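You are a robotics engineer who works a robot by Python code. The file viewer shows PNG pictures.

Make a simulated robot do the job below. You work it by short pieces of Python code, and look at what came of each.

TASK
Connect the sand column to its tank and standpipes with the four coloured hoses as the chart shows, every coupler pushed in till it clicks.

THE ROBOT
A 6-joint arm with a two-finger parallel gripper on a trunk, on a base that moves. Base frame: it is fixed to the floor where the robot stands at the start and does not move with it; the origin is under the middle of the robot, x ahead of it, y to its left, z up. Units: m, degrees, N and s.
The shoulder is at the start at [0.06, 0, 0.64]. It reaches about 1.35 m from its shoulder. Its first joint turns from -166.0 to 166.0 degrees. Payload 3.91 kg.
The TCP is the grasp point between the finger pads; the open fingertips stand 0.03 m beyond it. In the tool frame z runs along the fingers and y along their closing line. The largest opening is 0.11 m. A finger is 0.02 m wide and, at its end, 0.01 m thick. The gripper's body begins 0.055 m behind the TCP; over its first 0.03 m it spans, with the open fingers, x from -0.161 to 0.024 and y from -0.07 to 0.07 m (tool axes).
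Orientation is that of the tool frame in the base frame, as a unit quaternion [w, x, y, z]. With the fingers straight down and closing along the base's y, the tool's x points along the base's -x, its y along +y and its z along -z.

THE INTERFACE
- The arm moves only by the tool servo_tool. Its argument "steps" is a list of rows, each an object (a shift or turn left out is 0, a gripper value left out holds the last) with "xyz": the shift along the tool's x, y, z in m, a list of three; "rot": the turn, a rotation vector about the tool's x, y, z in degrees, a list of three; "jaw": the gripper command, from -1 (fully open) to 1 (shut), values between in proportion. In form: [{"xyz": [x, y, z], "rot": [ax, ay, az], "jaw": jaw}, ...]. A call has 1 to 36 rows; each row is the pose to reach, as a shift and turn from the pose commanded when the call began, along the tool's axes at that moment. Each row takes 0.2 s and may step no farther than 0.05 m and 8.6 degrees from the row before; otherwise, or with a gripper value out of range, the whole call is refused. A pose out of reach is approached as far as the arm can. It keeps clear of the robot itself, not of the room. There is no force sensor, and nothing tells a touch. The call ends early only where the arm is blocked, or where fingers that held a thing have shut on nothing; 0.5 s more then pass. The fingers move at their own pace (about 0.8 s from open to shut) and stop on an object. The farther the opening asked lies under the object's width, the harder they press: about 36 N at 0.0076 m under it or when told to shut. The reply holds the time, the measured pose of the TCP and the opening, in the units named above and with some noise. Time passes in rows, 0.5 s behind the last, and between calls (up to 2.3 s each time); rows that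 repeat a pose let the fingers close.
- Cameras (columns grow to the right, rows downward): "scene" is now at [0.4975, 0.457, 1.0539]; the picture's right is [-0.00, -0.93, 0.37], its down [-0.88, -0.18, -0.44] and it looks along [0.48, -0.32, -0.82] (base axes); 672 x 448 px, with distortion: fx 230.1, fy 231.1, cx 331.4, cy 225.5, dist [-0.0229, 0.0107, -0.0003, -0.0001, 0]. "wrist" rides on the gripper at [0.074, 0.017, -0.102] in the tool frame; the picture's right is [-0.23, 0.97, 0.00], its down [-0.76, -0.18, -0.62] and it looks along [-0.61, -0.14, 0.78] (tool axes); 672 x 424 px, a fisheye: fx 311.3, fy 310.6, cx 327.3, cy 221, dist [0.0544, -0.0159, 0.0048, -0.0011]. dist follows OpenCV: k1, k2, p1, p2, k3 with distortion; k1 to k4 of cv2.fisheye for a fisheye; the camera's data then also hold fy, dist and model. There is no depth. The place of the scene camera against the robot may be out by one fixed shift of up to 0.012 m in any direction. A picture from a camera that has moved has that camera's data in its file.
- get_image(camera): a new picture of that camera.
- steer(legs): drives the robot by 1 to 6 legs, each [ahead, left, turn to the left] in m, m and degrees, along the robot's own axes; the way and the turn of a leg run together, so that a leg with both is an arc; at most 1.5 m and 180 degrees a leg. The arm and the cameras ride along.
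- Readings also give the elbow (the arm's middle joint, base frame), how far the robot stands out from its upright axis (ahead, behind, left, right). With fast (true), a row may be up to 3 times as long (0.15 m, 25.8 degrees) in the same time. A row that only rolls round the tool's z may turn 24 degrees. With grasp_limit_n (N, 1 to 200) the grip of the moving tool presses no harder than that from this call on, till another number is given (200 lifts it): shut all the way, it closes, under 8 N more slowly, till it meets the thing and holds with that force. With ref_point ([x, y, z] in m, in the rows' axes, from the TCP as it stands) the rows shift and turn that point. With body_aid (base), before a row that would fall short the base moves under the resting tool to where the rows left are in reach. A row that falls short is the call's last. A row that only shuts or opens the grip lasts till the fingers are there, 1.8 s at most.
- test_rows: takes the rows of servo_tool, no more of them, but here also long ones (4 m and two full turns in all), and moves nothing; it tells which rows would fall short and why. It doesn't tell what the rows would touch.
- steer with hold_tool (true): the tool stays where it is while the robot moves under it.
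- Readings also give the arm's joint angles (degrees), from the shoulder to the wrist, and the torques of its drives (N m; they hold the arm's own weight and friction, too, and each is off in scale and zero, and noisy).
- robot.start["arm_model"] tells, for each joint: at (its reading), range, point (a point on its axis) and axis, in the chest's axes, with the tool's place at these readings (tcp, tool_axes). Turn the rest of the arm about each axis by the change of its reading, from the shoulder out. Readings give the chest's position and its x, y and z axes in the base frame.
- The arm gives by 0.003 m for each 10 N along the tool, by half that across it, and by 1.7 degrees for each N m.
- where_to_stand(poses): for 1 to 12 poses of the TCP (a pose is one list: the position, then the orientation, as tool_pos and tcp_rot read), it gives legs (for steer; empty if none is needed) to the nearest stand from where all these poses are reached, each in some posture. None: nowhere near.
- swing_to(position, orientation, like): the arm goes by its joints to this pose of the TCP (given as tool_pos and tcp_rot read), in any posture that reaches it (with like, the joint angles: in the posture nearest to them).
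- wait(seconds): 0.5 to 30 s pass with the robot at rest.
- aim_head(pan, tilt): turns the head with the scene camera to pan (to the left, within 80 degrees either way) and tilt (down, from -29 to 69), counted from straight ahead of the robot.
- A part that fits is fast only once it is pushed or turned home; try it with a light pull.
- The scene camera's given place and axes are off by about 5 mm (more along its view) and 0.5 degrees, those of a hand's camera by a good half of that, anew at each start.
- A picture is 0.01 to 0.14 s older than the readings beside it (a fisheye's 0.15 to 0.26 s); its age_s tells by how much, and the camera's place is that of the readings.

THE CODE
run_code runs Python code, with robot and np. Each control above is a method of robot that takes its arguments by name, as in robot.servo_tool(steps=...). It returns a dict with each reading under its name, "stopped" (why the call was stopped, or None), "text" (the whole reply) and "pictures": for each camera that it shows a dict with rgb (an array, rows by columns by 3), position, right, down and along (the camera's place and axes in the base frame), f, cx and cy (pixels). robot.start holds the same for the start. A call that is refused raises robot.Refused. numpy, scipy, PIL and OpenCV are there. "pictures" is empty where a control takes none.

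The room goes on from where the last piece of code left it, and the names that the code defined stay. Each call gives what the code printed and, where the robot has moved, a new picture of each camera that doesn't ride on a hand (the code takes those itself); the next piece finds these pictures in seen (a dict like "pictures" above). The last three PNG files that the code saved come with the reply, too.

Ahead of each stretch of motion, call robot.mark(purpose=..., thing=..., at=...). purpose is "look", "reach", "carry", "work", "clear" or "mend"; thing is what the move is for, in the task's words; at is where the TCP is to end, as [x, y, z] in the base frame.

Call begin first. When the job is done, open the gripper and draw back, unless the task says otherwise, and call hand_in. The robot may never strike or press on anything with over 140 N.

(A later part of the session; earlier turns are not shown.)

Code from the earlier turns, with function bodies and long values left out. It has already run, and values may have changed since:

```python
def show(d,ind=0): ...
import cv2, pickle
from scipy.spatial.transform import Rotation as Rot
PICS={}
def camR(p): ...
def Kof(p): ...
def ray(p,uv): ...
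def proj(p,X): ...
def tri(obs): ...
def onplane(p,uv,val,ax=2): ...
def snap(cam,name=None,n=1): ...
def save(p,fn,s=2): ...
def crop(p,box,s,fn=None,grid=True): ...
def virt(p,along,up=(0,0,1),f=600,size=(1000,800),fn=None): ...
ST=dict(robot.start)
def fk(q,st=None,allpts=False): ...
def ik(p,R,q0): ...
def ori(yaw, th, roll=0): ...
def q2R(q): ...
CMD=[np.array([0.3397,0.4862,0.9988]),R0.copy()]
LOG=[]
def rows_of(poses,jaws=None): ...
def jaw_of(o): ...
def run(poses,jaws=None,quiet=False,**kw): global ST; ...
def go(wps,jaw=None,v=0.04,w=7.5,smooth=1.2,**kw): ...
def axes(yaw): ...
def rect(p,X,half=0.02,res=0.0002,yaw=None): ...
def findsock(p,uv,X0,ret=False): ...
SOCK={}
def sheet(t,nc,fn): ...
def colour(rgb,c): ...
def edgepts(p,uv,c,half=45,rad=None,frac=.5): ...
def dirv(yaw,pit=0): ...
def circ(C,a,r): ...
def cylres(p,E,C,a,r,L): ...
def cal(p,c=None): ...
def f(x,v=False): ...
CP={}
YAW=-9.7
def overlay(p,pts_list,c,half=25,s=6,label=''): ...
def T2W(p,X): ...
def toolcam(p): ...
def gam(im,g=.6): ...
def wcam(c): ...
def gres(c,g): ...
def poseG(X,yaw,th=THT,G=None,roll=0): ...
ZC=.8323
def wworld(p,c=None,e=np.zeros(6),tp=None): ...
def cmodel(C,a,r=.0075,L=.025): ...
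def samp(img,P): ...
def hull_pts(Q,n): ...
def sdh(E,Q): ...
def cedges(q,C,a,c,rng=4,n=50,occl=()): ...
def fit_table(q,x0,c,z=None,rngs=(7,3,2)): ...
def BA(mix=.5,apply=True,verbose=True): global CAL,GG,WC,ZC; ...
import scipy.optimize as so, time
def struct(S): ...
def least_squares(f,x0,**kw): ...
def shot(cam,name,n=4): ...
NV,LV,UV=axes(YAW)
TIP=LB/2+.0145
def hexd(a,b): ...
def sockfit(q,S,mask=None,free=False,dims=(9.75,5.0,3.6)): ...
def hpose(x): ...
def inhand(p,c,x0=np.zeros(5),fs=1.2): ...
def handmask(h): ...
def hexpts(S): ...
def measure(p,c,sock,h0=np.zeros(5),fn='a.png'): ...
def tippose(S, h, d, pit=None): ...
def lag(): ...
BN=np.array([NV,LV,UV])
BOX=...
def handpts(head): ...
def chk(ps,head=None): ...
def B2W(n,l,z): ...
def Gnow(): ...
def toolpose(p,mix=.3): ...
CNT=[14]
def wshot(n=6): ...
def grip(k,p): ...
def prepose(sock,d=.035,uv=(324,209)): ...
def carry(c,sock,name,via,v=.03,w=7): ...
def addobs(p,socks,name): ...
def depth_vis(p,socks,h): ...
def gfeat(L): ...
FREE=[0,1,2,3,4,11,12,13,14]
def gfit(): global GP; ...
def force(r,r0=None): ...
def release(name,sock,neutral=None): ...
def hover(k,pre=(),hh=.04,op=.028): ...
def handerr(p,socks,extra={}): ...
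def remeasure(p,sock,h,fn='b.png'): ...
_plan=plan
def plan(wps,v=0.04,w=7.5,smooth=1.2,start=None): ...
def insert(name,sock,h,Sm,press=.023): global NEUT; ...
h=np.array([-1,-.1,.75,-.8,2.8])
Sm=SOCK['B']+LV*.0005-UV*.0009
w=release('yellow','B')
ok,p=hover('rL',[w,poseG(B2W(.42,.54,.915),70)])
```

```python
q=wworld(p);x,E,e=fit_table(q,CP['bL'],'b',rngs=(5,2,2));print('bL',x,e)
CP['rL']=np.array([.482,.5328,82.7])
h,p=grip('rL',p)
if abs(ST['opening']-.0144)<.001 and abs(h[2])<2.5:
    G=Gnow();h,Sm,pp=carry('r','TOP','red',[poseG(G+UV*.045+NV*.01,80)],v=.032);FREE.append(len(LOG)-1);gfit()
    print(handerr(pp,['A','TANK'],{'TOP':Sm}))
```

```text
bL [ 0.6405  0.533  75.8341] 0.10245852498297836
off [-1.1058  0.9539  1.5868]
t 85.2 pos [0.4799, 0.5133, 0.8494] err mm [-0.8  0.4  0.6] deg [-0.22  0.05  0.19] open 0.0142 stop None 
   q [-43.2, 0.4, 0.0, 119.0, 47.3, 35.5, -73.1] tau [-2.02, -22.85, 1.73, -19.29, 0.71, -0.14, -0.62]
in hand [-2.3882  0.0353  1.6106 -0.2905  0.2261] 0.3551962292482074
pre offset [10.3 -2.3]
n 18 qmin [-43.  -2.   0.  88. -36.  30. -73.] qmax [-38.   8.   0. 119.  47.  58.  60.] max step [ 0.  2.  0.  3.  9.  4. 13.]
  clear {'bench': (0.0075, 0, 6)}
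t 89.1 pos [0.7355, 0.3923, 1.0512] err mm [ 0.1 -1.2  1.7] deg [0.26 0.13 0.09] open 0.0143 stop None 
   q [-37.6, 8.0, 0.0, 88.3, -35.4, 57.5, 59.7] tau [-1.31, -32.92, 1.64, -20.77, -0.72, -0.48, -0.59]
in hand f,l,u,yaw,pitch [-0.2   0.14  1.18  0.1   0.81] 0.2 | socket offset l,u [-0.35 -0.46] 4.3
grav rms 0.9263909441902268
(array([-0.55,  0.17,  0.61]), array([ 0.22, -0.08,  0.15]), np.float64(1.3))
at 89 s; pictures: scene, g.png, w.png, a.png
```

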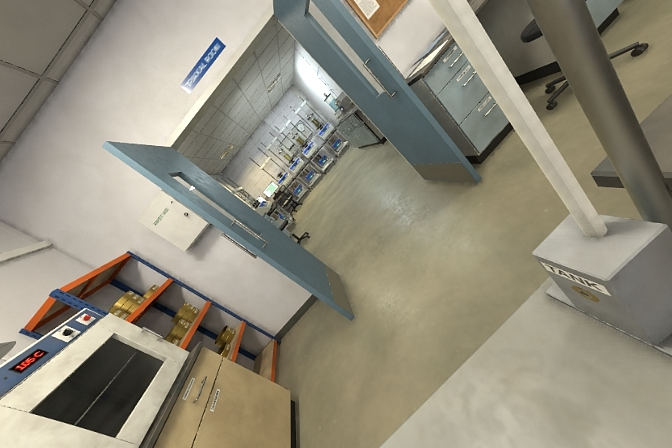

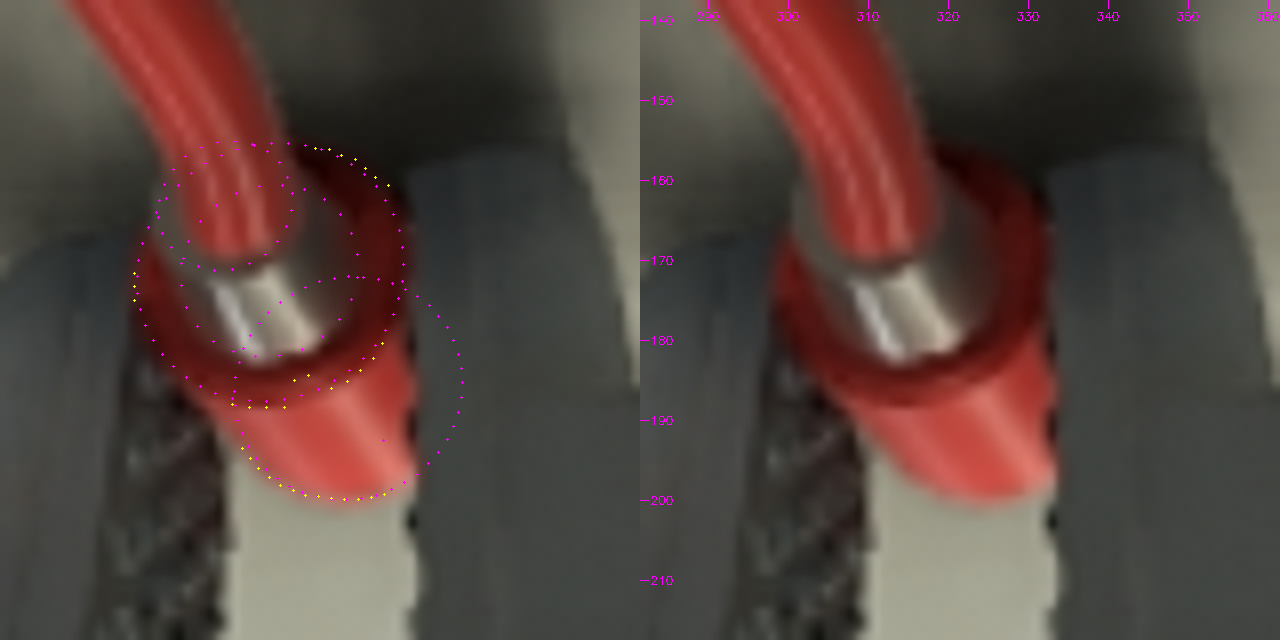

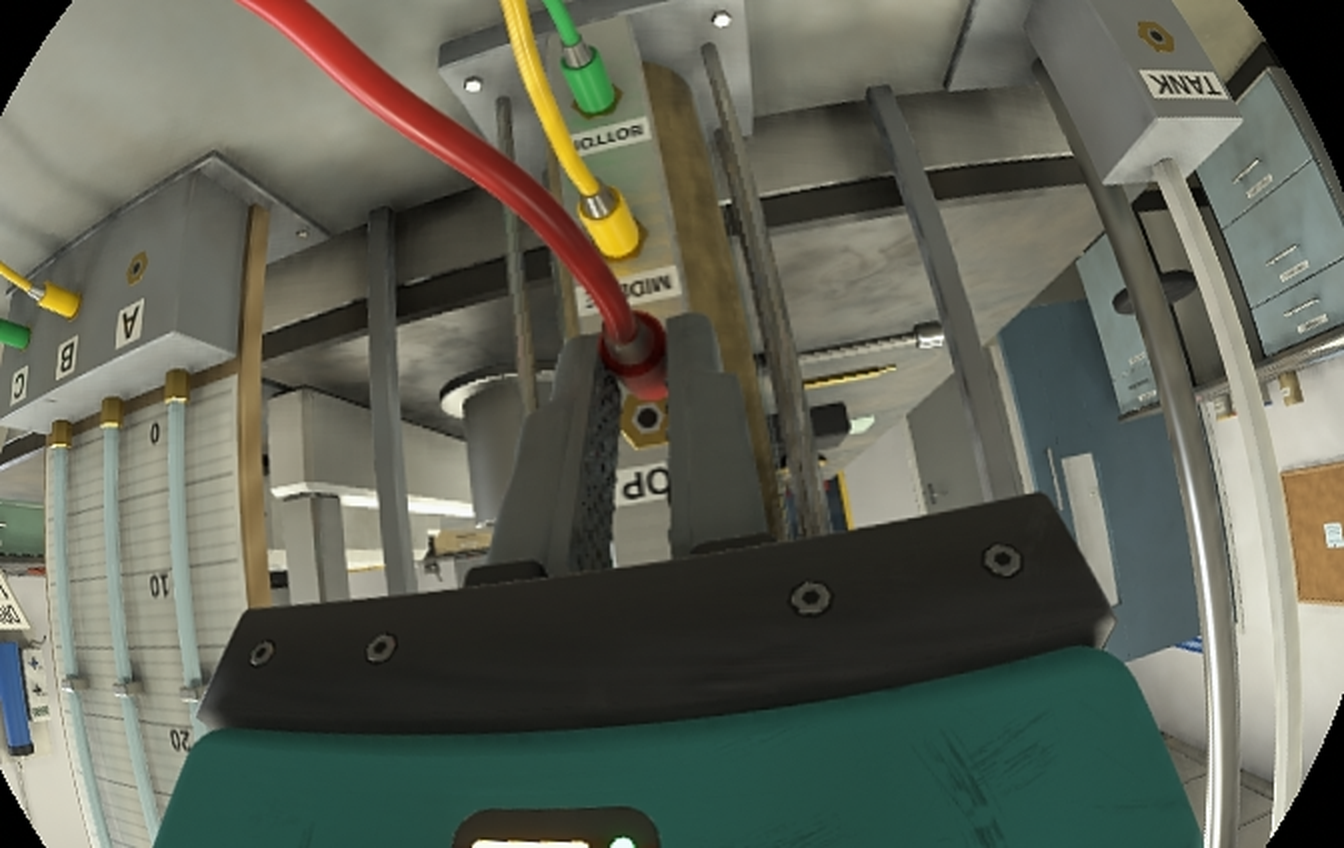

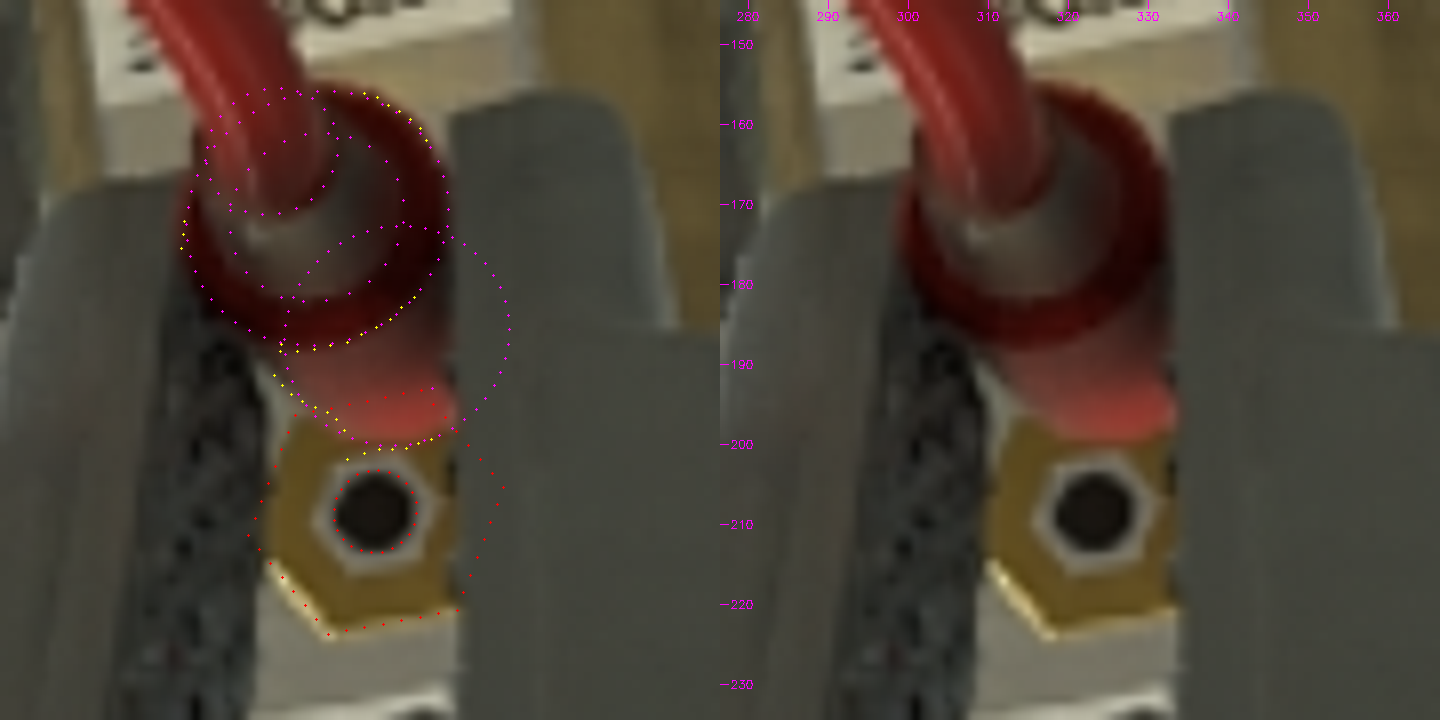

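```python
h=np.array([-1.3,.1,1.35,0,.3]);Sm=SOCK['TOP']+LV*.0001-UV*.0009
insert('red','TOP',h,Sm,.0225)
```

```text
n 1 qmin [-38.   8.   0.  84. -35.  56.  56.] qmax [-34.  11.   0.  88. -34.  58.  60.] max step [4. 3. 0. 4. 2. 1. 4.]
  clear {'column': (0.0026, 0, 0)}
entry [-1.9  0.3  1.4] [ 3.1  0.2 -1.9]
press [-7.8 -0.3  3.1] [26.8  2.4 -3.2]
pull 0.0095 [ 3.2 -1.   0.8] [-8.2 -3.4 -3.5] moved -2.0
at 93 s; pictures: scene, a.png
```

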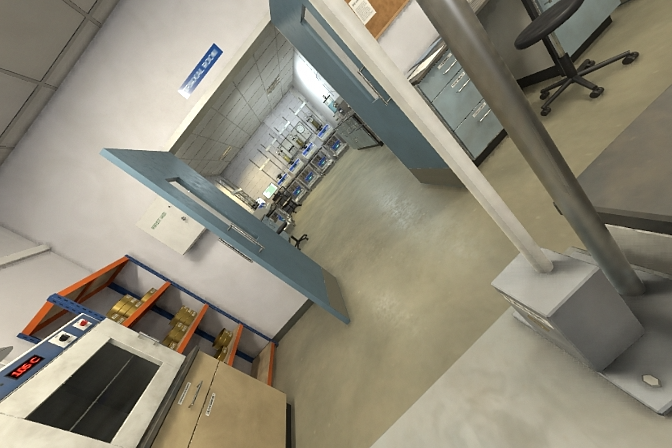

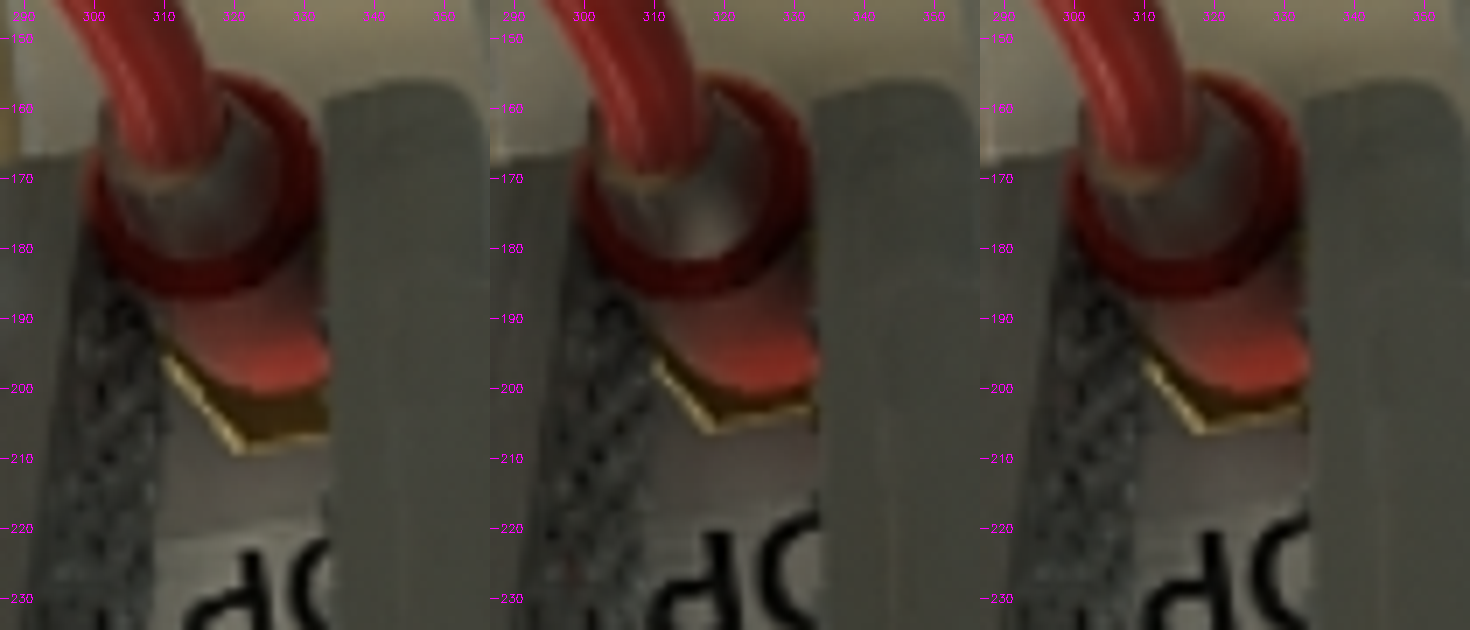

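```python
def dv(p,socks,h,Sm):
    q=wworld(p,tp=(p['tp'],p['tR']));uv={k:proj(q,sockfit(q,SOCK[k])[0]) for k in socks};C,a=hpose(h)
    def tip(e): return p['tp']+e[:3]*1e-3+Rot.from_rotvec(e[3:],degrees=True).as_matrix()@p['tR']@(C+a*TIP)
    def f(e):
        qq=wworld(p,e=e,tp=(p['tp'],p['tR']));return np.r_[np.ravel([proj(qq,SOCK[k])-uv[k] for k in socks])/.15,e/[3,3,3,.3,.3,.3]]
    s=so.least_squares(f,np.zeros(6)+.01);return (BN@(tip(s.x)-Sm)*1e3).round(1),{k:v.round(1) for k,v in uv.items()}
for i in range(CNT[0]-3,CNT[0]+1): print(i,dv(PICS['w%d'%i],['A'],h,Sm))
def flow(a,b,pts,win=41):
    g=lambda p:cv2.cvtColor(p['rgb'],cv2.COLOR_RGB2GRAY);P0=np.float32(pts).reshape(-1,1,2)
    P1=cv2.calcOpticalFlowPyrLK(g(a),g(b),P0,None,winSize=(win,win),maxLevel=2)[0];return (P1-P0).reshape(-1,2).round(2)
p1,p2,p3=[PICS['w%d'%i] for i in range(CNT[0]-2,CNT[0]+1)]
pts=[(45,170),(60,200),(620,90),(600,70),(300,100)]
print(flow(p2,p1,pts));print(flow(p2,p3,pts));save(p3,'w.png')
```

```text
40 (array([-35.7,  10. ,   0.9]), {'A': array([ 67.8, 133.5])})
41 (array([5.5, 0.2, 1.3]), {'A': array([ 45.7, 116.6])})
42 (array([13.5, -0.8,  1.2]), {'A': array([ 43.7, 114.4])})
43 (array([12. , -1.3,  1. ]), {'A': array([ 41.2, 114.5])})
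[[ 3.21  1.81]
 [ 3.09  1.33]
 [-5.51 -7.96]
 [-4.33  2.7 ]
 [ 2.62  5.8 ]]
[[-1.93  0.39]
 [-1.59  0.19]
 [-2.1  -3.7 ]
 [-1.46 -1.7 ]
 [-0.44 -0.36]]
at 93 s; pictures: w.png
```

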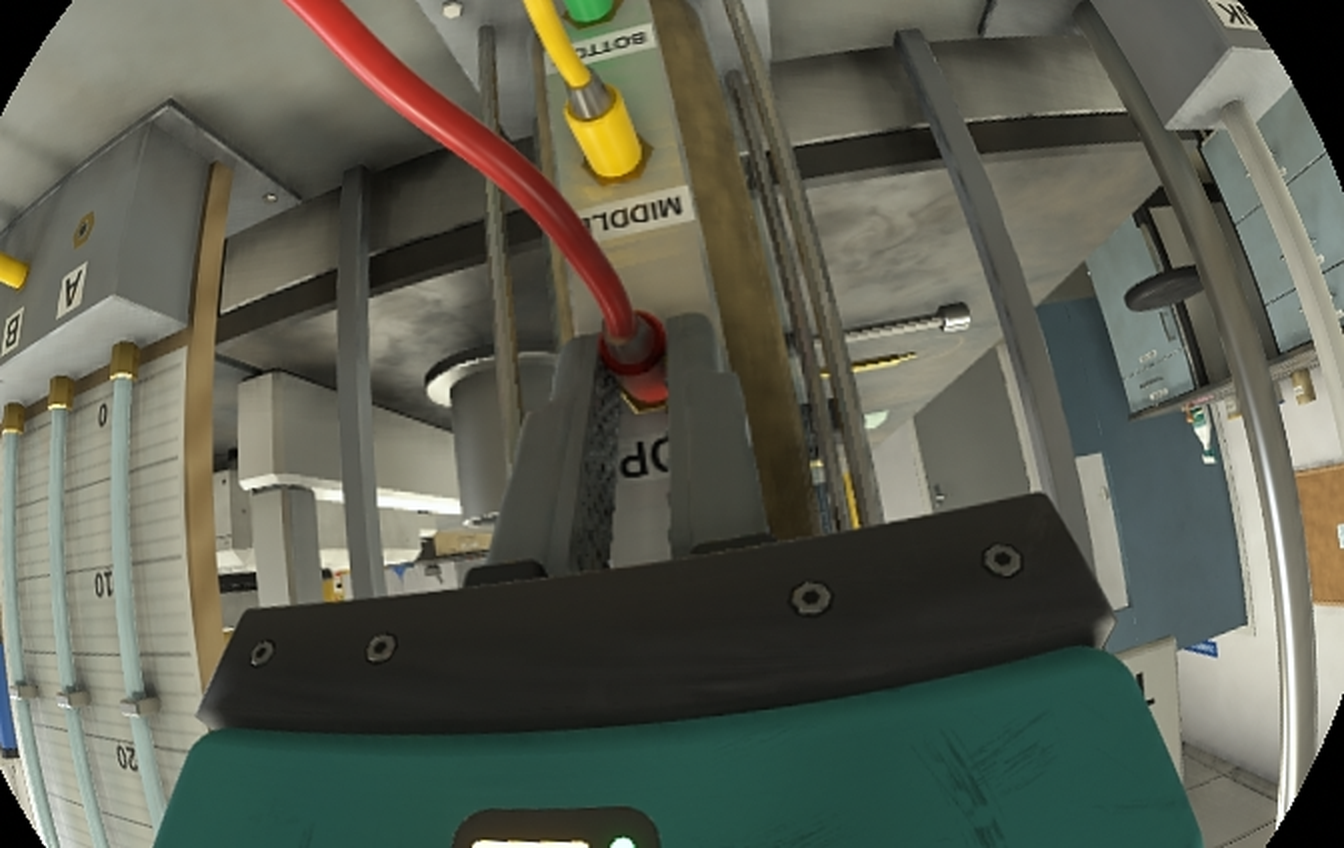

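```python
G=Gnow();tp=poseG(B2W(.445,.19,.96),-104)
ps=plan([poseG(G-NV*.05+UV*.05,YAW),tp]);assert chk(ps)>.003
release('red','TOP')
robot.mark(purpose='reach',thing='red hose, other coupler',at=tp[0].tolist())
r=run(ps);p=wshot();save(p,'w.png');FREE.append(len(LOG)-1);sA=shot('scene','sA');save(sA,'s.png')
```

```text
n 18 qmin [-39.  -7.   0.  85. -42.  56.  56.] qmax [-31.  10.   0. 112. -30. 105. 135.] max step [2. 2. 0. 2. 2. 4. 7.]
  clear {'column': (0.0149, 0, 3)}
t 98.4 pos [0.4739, 0.1292, 0.9829] err mm [-1.4 -1.7  0.1] deg [ 0.19 -0.06  0.1 ] open 0.0285 stop None 
   q [-30.4, -6.9, 0.0, 111.7, -29.5, 104.9, 134.4] tau [-1.75, -15.83, 1.82, -18.96, -0.74, 0.77, -0.61]
at 98 s; pictures: scene, w.png, s.png
```

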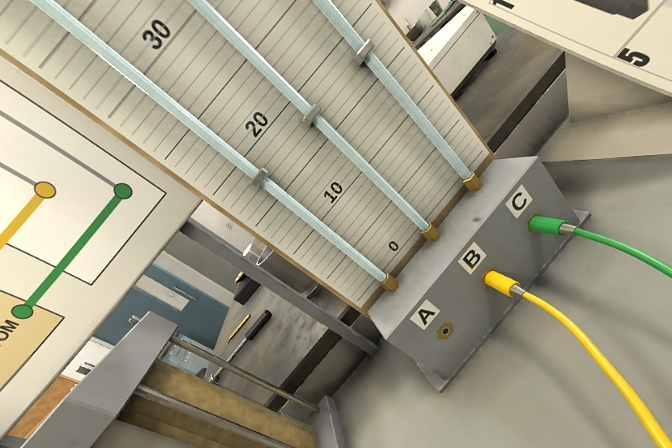

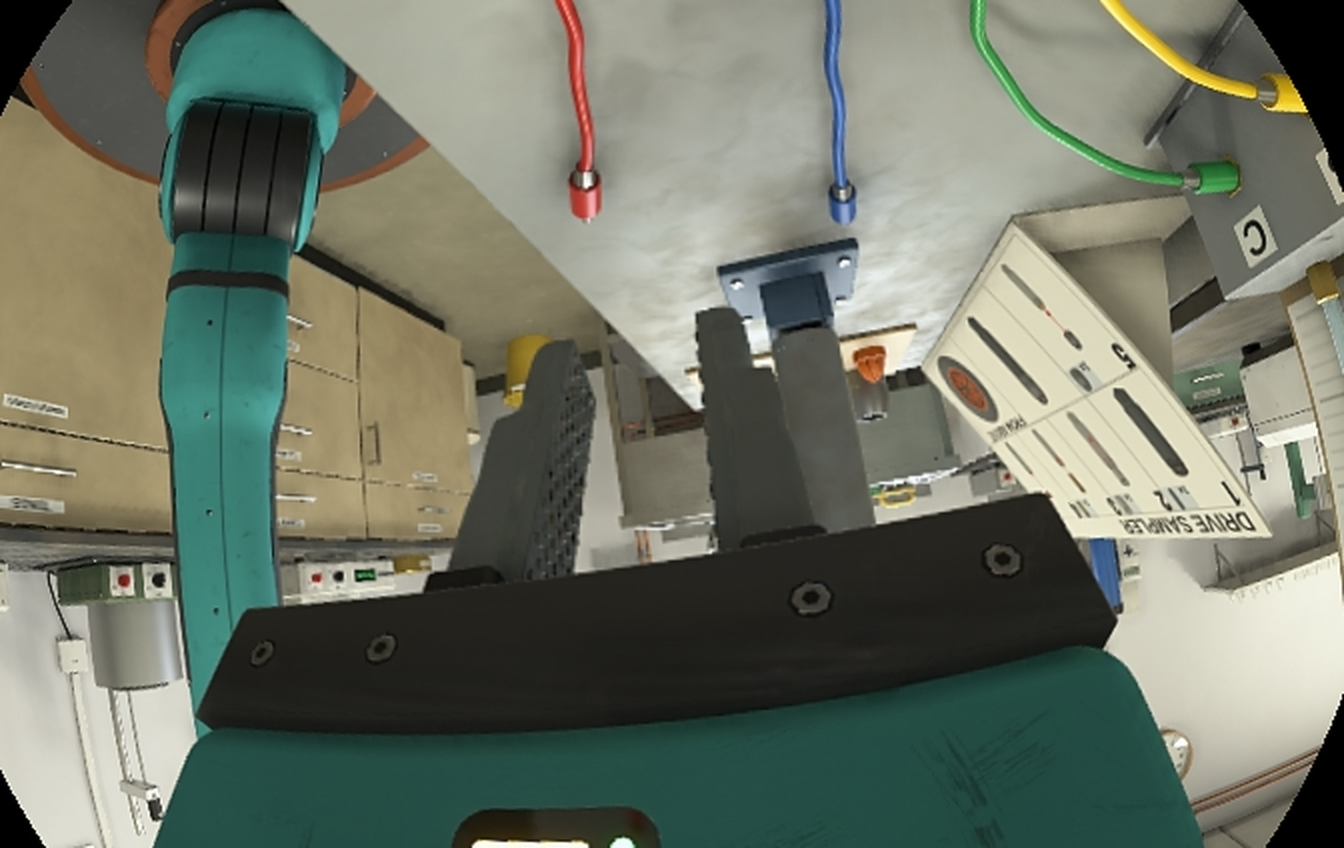

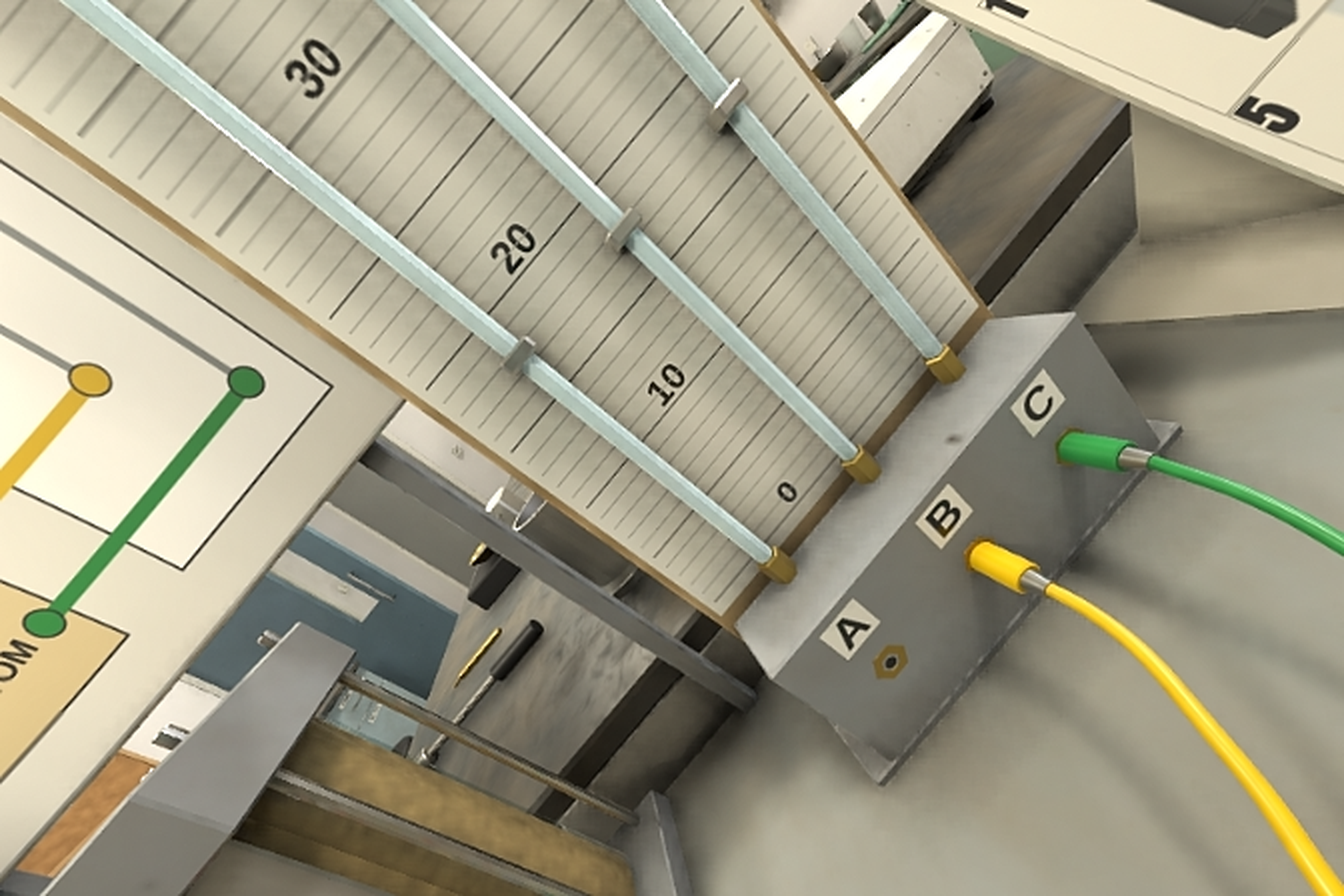

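```python
q=wworld(p)
x,E,e=fit_table(q,np.r_[onplane(q,(292.5,98),ZC)[:2],-110],'r',rngs=(3,2,2));print(x,e,BN@np.r_[x[:2],ZC]);CP['rR']=x
x,E,e=fit_table(q,np.r_[onplane(q,(421.5,102),ZC)[:2],-100],'b',rngs=(3,2,2));print('bR',x,e)
robot.mark(purpose='reach',thing='red hose, other coupler',at=poseG(np.r_[CP['rR'][:2],ZC],CP['rR'][2])[0].tolist())
ok,p=hover('rR')
if ok:
    CP['rR'][:2]-=dirv(CP['rR'][2])[:2]*.0008
    h,p=grip('rR',p)
```

```text
[   0.4062   -0.0006 -117.9375] 0.1670717176128278 [0.4005 0.0679 0.8268]
bR [  0.5256  -0.0966 -96.2423] 0.10373252887949747
n 8 qmin [-30. -12.   0. 112. -30.  97. 134.] qmax [-18.  -7.   0. 127. -28. 105. 141.] max step [3. 1. 0. 3. 0. 2. 1.]
  clear {'bench': (0.0413, 7, 6)}
t 100.4 pos [0.415, 0.016, 0.8901] err mm [-0.2 -0.3  0.5] deg [ 0.06  0.03 -0.05] open 0.0285 stop None 
   q [-18.1, -12.0, 0.0, 126.6, -27.7, 97.3, 140.5] tau [-2.0, -9.15, 1.36, -18.05, -0.73, 0.79, -0.64]
rR was [   0.4062   -0.0006 -117.9375] now [   0.4067   -0.0007 -117.5705] 0.2869785140056962 39
off [-0.3199  0.0742  0.3365]
t 102.2 pos [0.4158, 0.0183, 0.8515] err mm [-0.5  1.4  2. ] deg [-0.01  0.25  0.13] open 0.0147 stop None 
   q [-18.3, -10.2, 0.0, 129.5, -27.8, 93.2, 142.4] tau [-1.21, -9.53, 0.98, -17.5, -0.58, 0.67, -0.59]
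in hand [-0.6094 -0.1121  0.0298 -0.4834  0.714 ] 0.18566264592806192
at 102 s; pictures: scene, h.png, g.png
```

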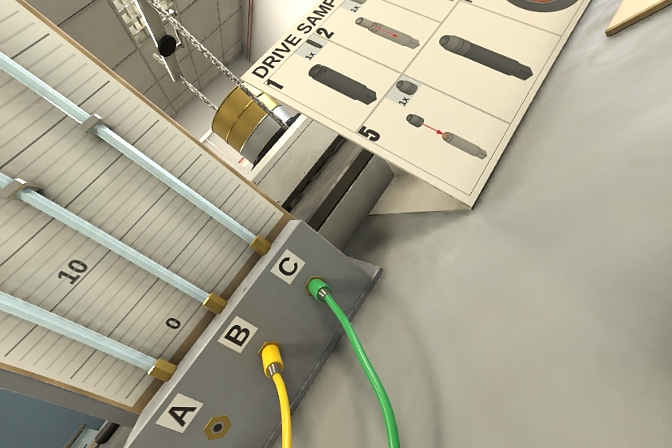

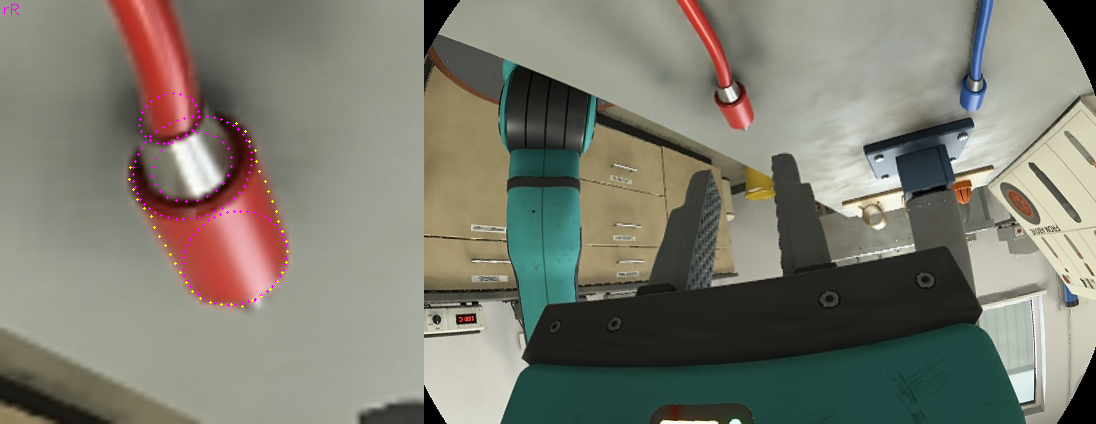

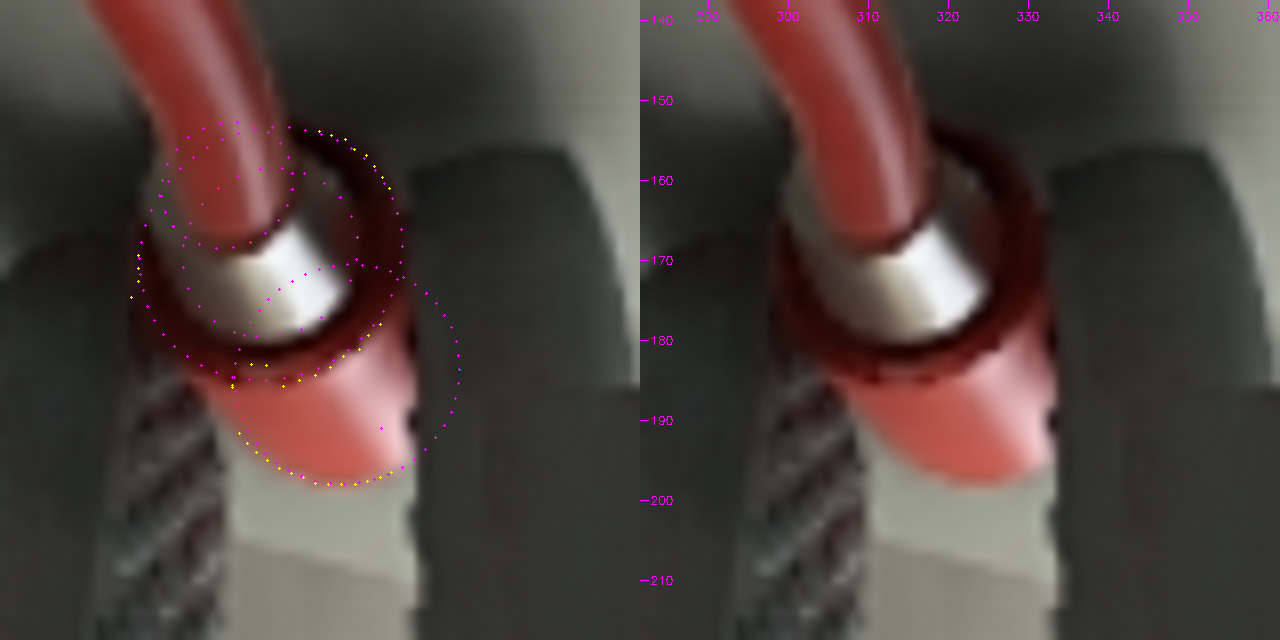

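```python
G=Gnow();h,Sm,pp=carry('r','A','red',[poseG(G+UV*.05+LV*.005+NV*.005,-113),poseG(B2W(.615,.22,.905),-22)],v=.032);FREE.append(len(LOG)-1);gfit()
sB=shot('scene','sB')
```

```text
pre offset [10.3 -2.3]
n 21 qmin [-26. -12.   0. 120. -46.  31.  49.] qmax [-16.  -5.   0. 130. -28.  95. 142.] max step [2. 2. 0. 2. 3. 6. 8.]
  clear {'bench': (0.0079, 0, 6)}
t 106.8 pos [0.6862, 0.1118, 0.8988] err mm [-1.2 -1.3 -1.2] deg [ 0.22 -0.02 -0.17] open 0.0143 stop None 
   q [-15.4, -5.7, 0.0, 119.7, -33.3, 31.0, 48.8] tau [-1.34, -17.46, 1.34, -20.07, -0.26, -0.67, -0.66]
in hand f,l,u,yaw,pitch [-1.46  0.01  0.34 -0.27  0.2 ] 0.17 | socket offset l,u [0.94 1.1 ] 5.4
grav rms 0.8868681370480515
at 107 s; pictures: scene, w.png, a.png
```

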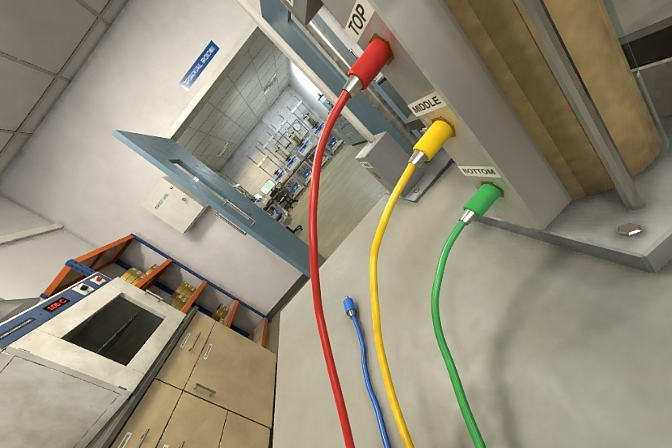

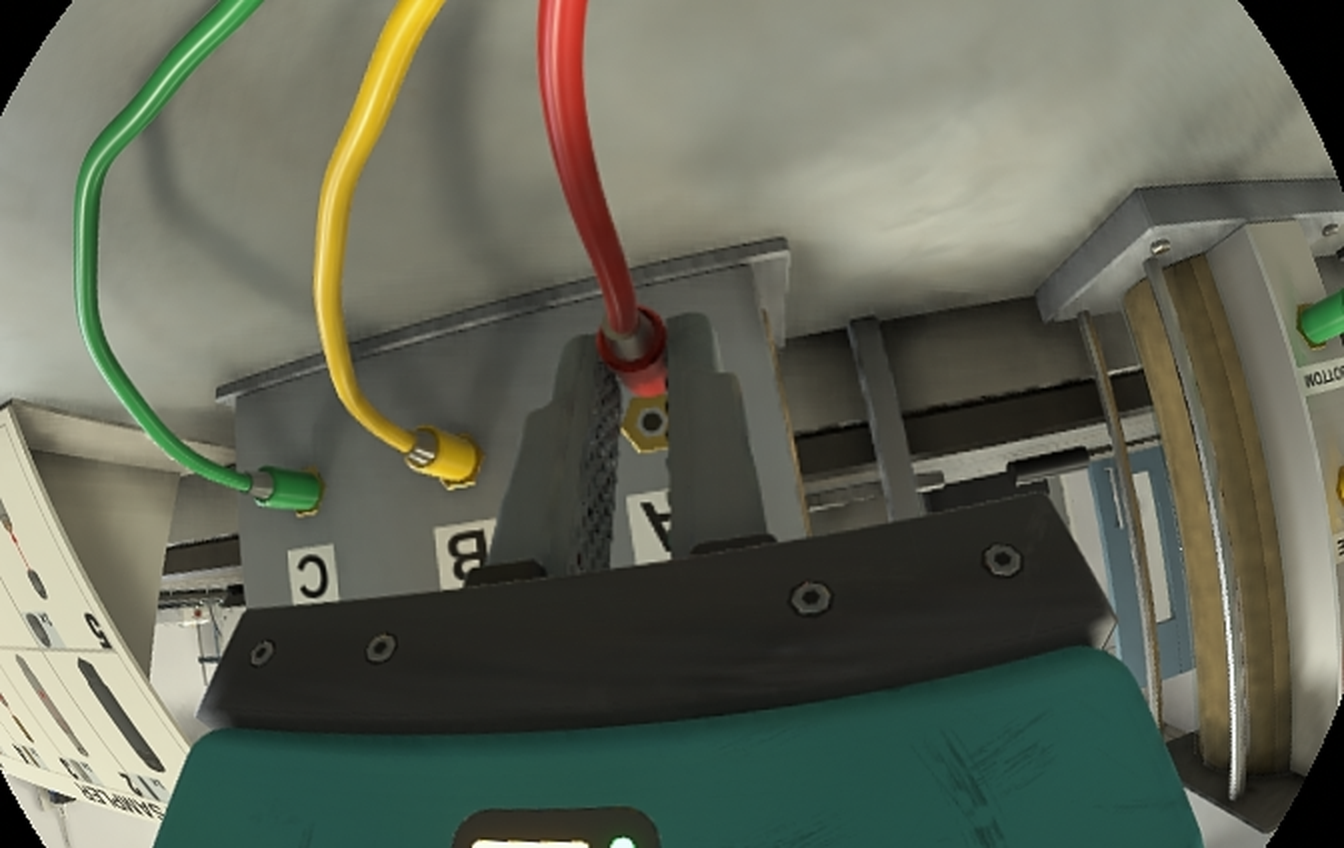

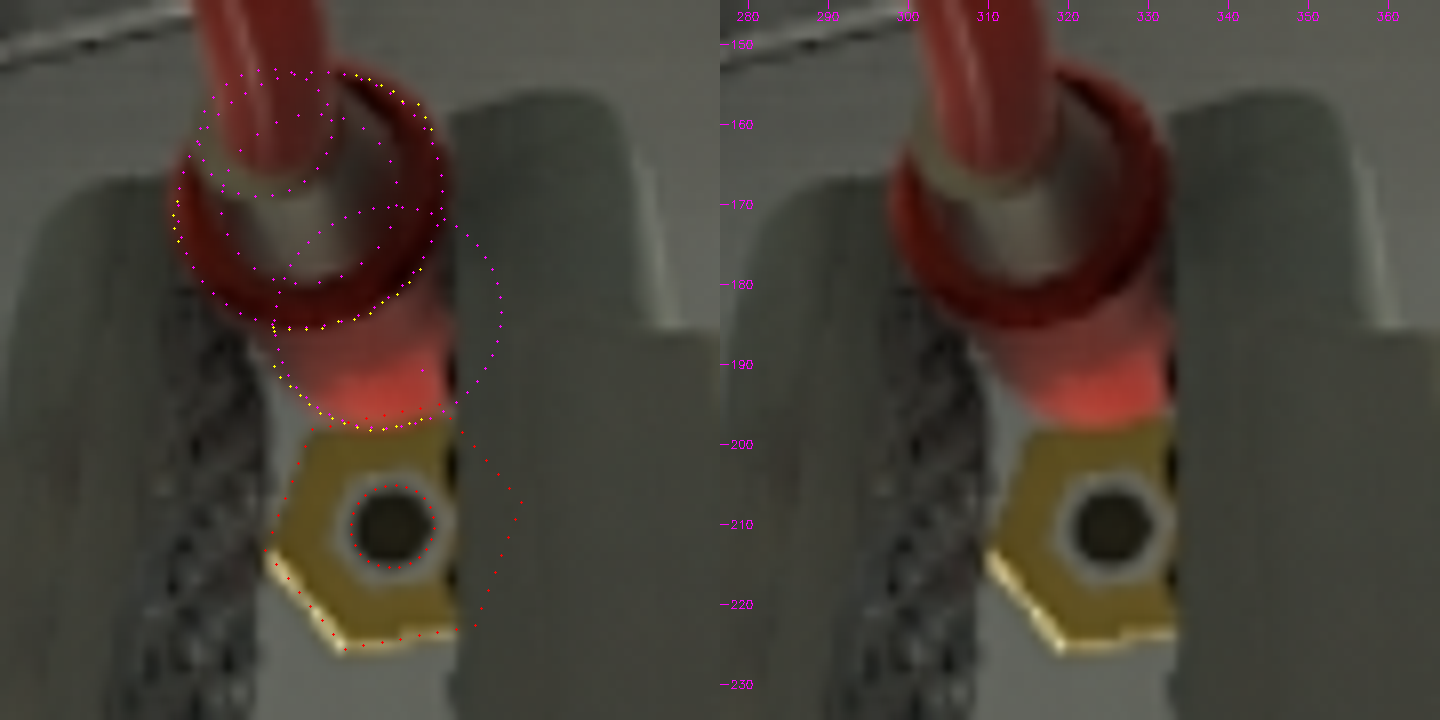

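```python
h=np.array([-1.1,0,.25,-.1,.3]);Sm=SOCK['A']+LV*.0003-UV*.0002
robot.mark(purpose='work',thing='red hose coupler into A',at=tippose(Sm,h,.0145)[0].tolist())
r=go([tippose(Sm,h,-.008)],v=.012,smooth=.5);p=wshot();FREE.append(len(LOG)-1)
S2=remeasure(p,'A',h)
```

```text
t 108.3 pos [0.7125, 0.0984, 0.9021] err mm [-1.  -0.1  0.1] deg [ 0.13 -0.31 -0.16] open 0.0143 stop None 
   q [-13.2, -3.6, 0.0, 117.2, -31.0, 30.3, 45.1] tau [-0.96, -18.86, 1.68, -20.61, -0.26, -0.68, -0.65]
socket offset l,u [-0.19 -1.74] 7.014124598427742
at 108 s; pictures: scene, b.png
```

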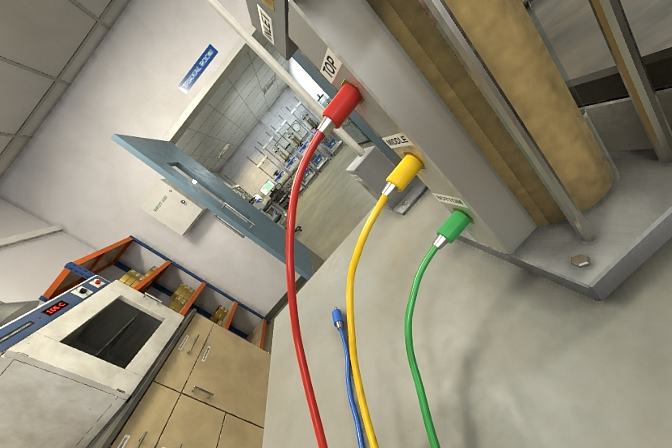

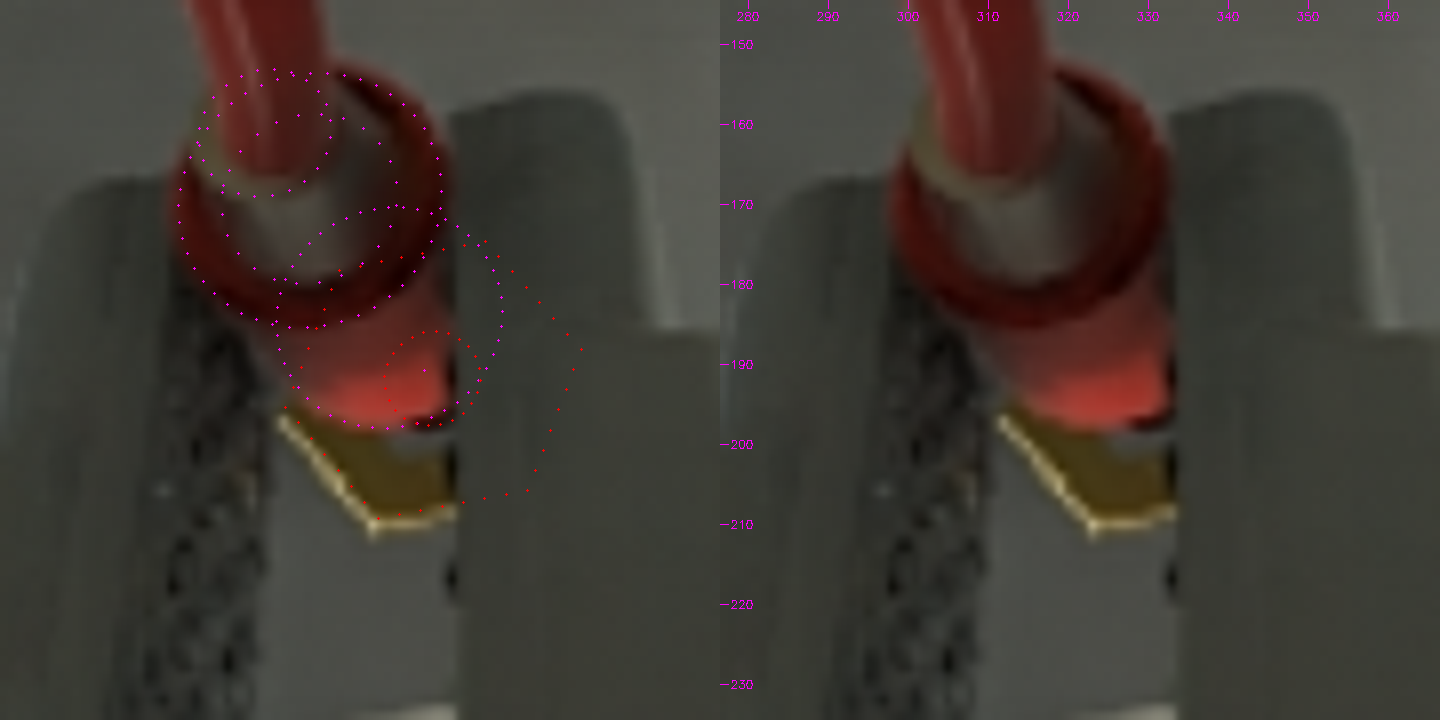

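```python
Sm=SOCK['A']+LV*.0001-UV*.0011
insert('red','A',h,Sm,.023);sC=shot('scene','sC')
```

```text
n 1 qmin [-13.  -4.   0. 115. -31.  30.  43.] qmax [-12.  -1.   0. 117. -30.  30.  45.] max step [1. 2. 0. 2. 1. 0. 2.]
  clear {'abc': (0.0028, 0, 0), 'board': (0.0173, 0, 0)}
entry [-3.1 -1.5  1.6] [ 4.6 -2.9 -1.4]
press [-8.5 -1.2  2.7] [20.1 -1.1 -2.3]
pull 0.012232999999999999 [ 2.  -0.4  2.5] [-5.6 -2.5 -2.1] moved -0.3
at 111 s; pictures: scene, a.png
```

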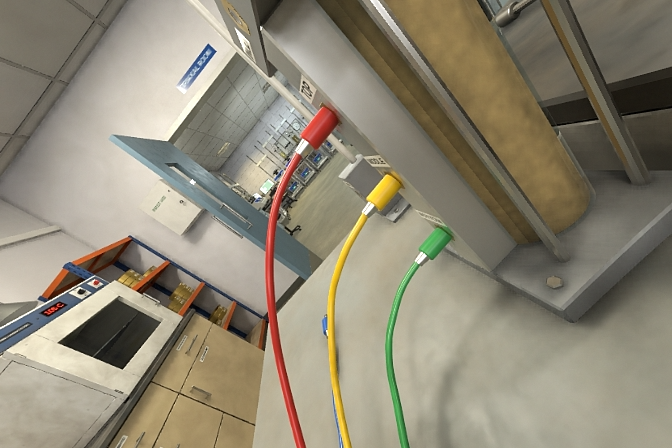

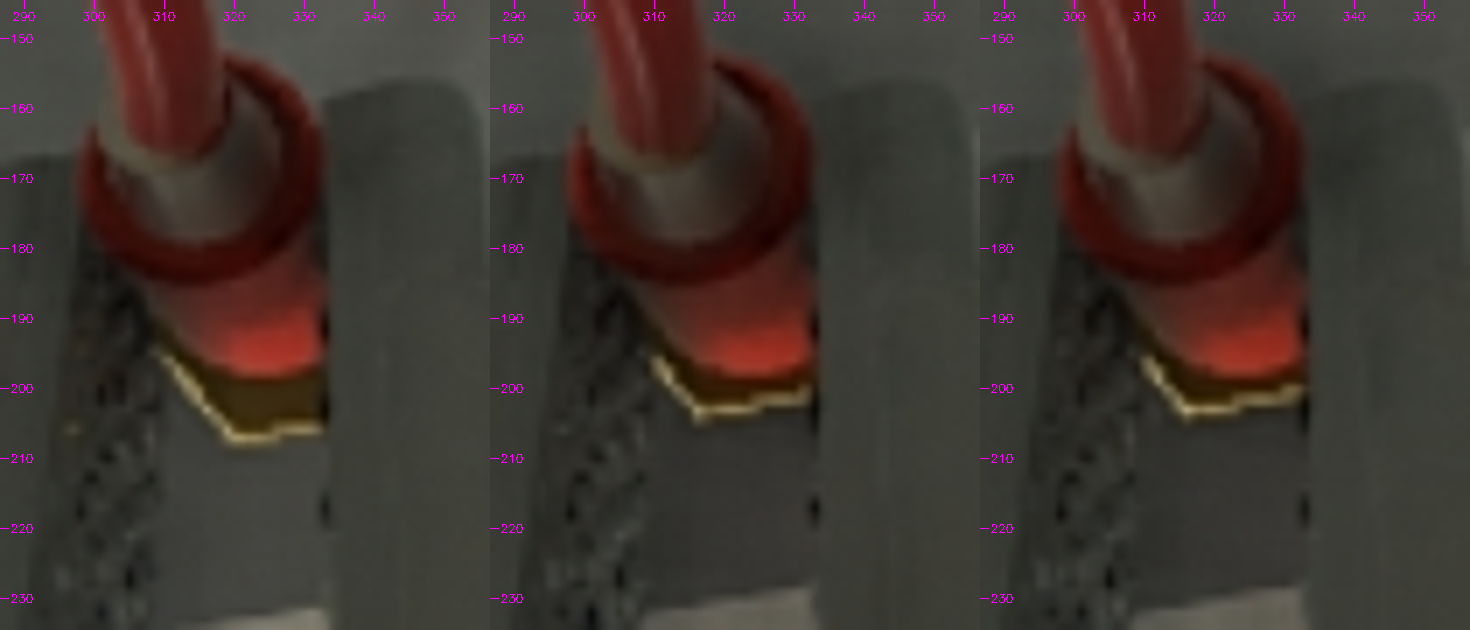

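```python
hh=h.copy();hh[3]*=.3
r=run([tippose(Sm,hh,.011)],quiet=True);print(lag(),force(r));p=wshot(4);p['load']=True
sheet([crop(PICS['w%d'%i],(287,145,357,235),7) for i in range(CNT[0]-2,CNT[0]+1)],3,'a.png')
def curve(p,c,y0,xr=(250,480)):
    f=p['rgb'].astype(float);m={'r':(f[...,0]>1.8*f[...,1])&(f[...,0]>90),'y':(f[...,0]>150)&(f[...,1]>110)&(f[...,2]<.45*f[...,1]),'g':(f[...,1]>1.4*f[...,0])&(f[...,1]>1.3*f[...,2]),'b':(f[...,2]>1.5*f[...,0])&(f[...,2]>90)}[c];out=[]
    for y in range(y0,448,1):
        xs=np.nonzero(m[y,xr[0]:xr[1]])[0]
        if len(xs)>1: out.append((np.median(xs)+xr[0],y))
    return np.array(out)
a,b=cal(sB),cal(sC)
for c,ya,yb in (('r',100,155),('y',170,215),('g',225,265)):
    A_,B_=curve(a,c,ya),curve(b,c,yb);db=ray(b,B_);bl=b['position']-a['position'];print(c)
    for uv in A_[::35]:
        nrm=np.cross(ray(a,uv),bl);j=np.abs(db@nrm).argmin();X,e=tri([(a,uv),(b,B_[j])]);print('  ',(BN@X).round(3),np.abs(e).max())
print([(BN@onplane(a,uv,.8225)).round(3) for uv in curve(a,'b',320)[::25]])
print(BN@onplane(a,(349,304),ZC))
```

```text
[ 3.2 -0.4  2.4] [-11.   -2.2  -0.9]
r
   [0.7   0.508 1.028] 0.0
   [0.674 0.505 1.022] 0.0
   [0.651 0.489 1.012] 0.0
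   [0.631 0.493 0.998] 0.1
   [0.613 0.485 0.983] 0.1
   [0.595 0.483 0.966] 0.2
   [0.574 0.483 0.945] 0.1
   [0.558 0.476 0.925] 0.1
   [0.543 0.467 0.904] 0.1
   [0.527 0.46  0.883] 0.1
y
   [0.7   0.504 0.956] 0.0
   [0.668 0.482 0.958] 0.0
   [0.643 0.495 0.941] 0.0
   [0.62  0.491 0.925] 0.1
   [0.601 0.481 0.909] 0.1
   [0.583 0.472 0.892] 0.1
   [0.571 0.458 0.878] 0.0
   [0.559 0.446 0.862] 0.1
g
   [0.7   0.503 0.887] 0.0
   [0.666 0.493 0.884] 0.0
   [0.641 0.481 0.876] 0.1
   [0.621 0.469 0.863] 0.1
   [0.611 0.447 0.858] 0.1
   [0.601 0.431 0.851] 0.1
   [0.594 0.425 0.843] 12.1
[array([0.538, 0.607, 0.822]), array([0.534, 0.562, 0.822]), array([0.524, 0.533, 0.822]), array([0.521, 0.505, 0.822]), array([0.521, 0.48 , 0.822]), array([0.519, 0.462, 0.822])]
[0.5411 0.6386 0.8268]
at 112 s; pictures: scene, a.png
```

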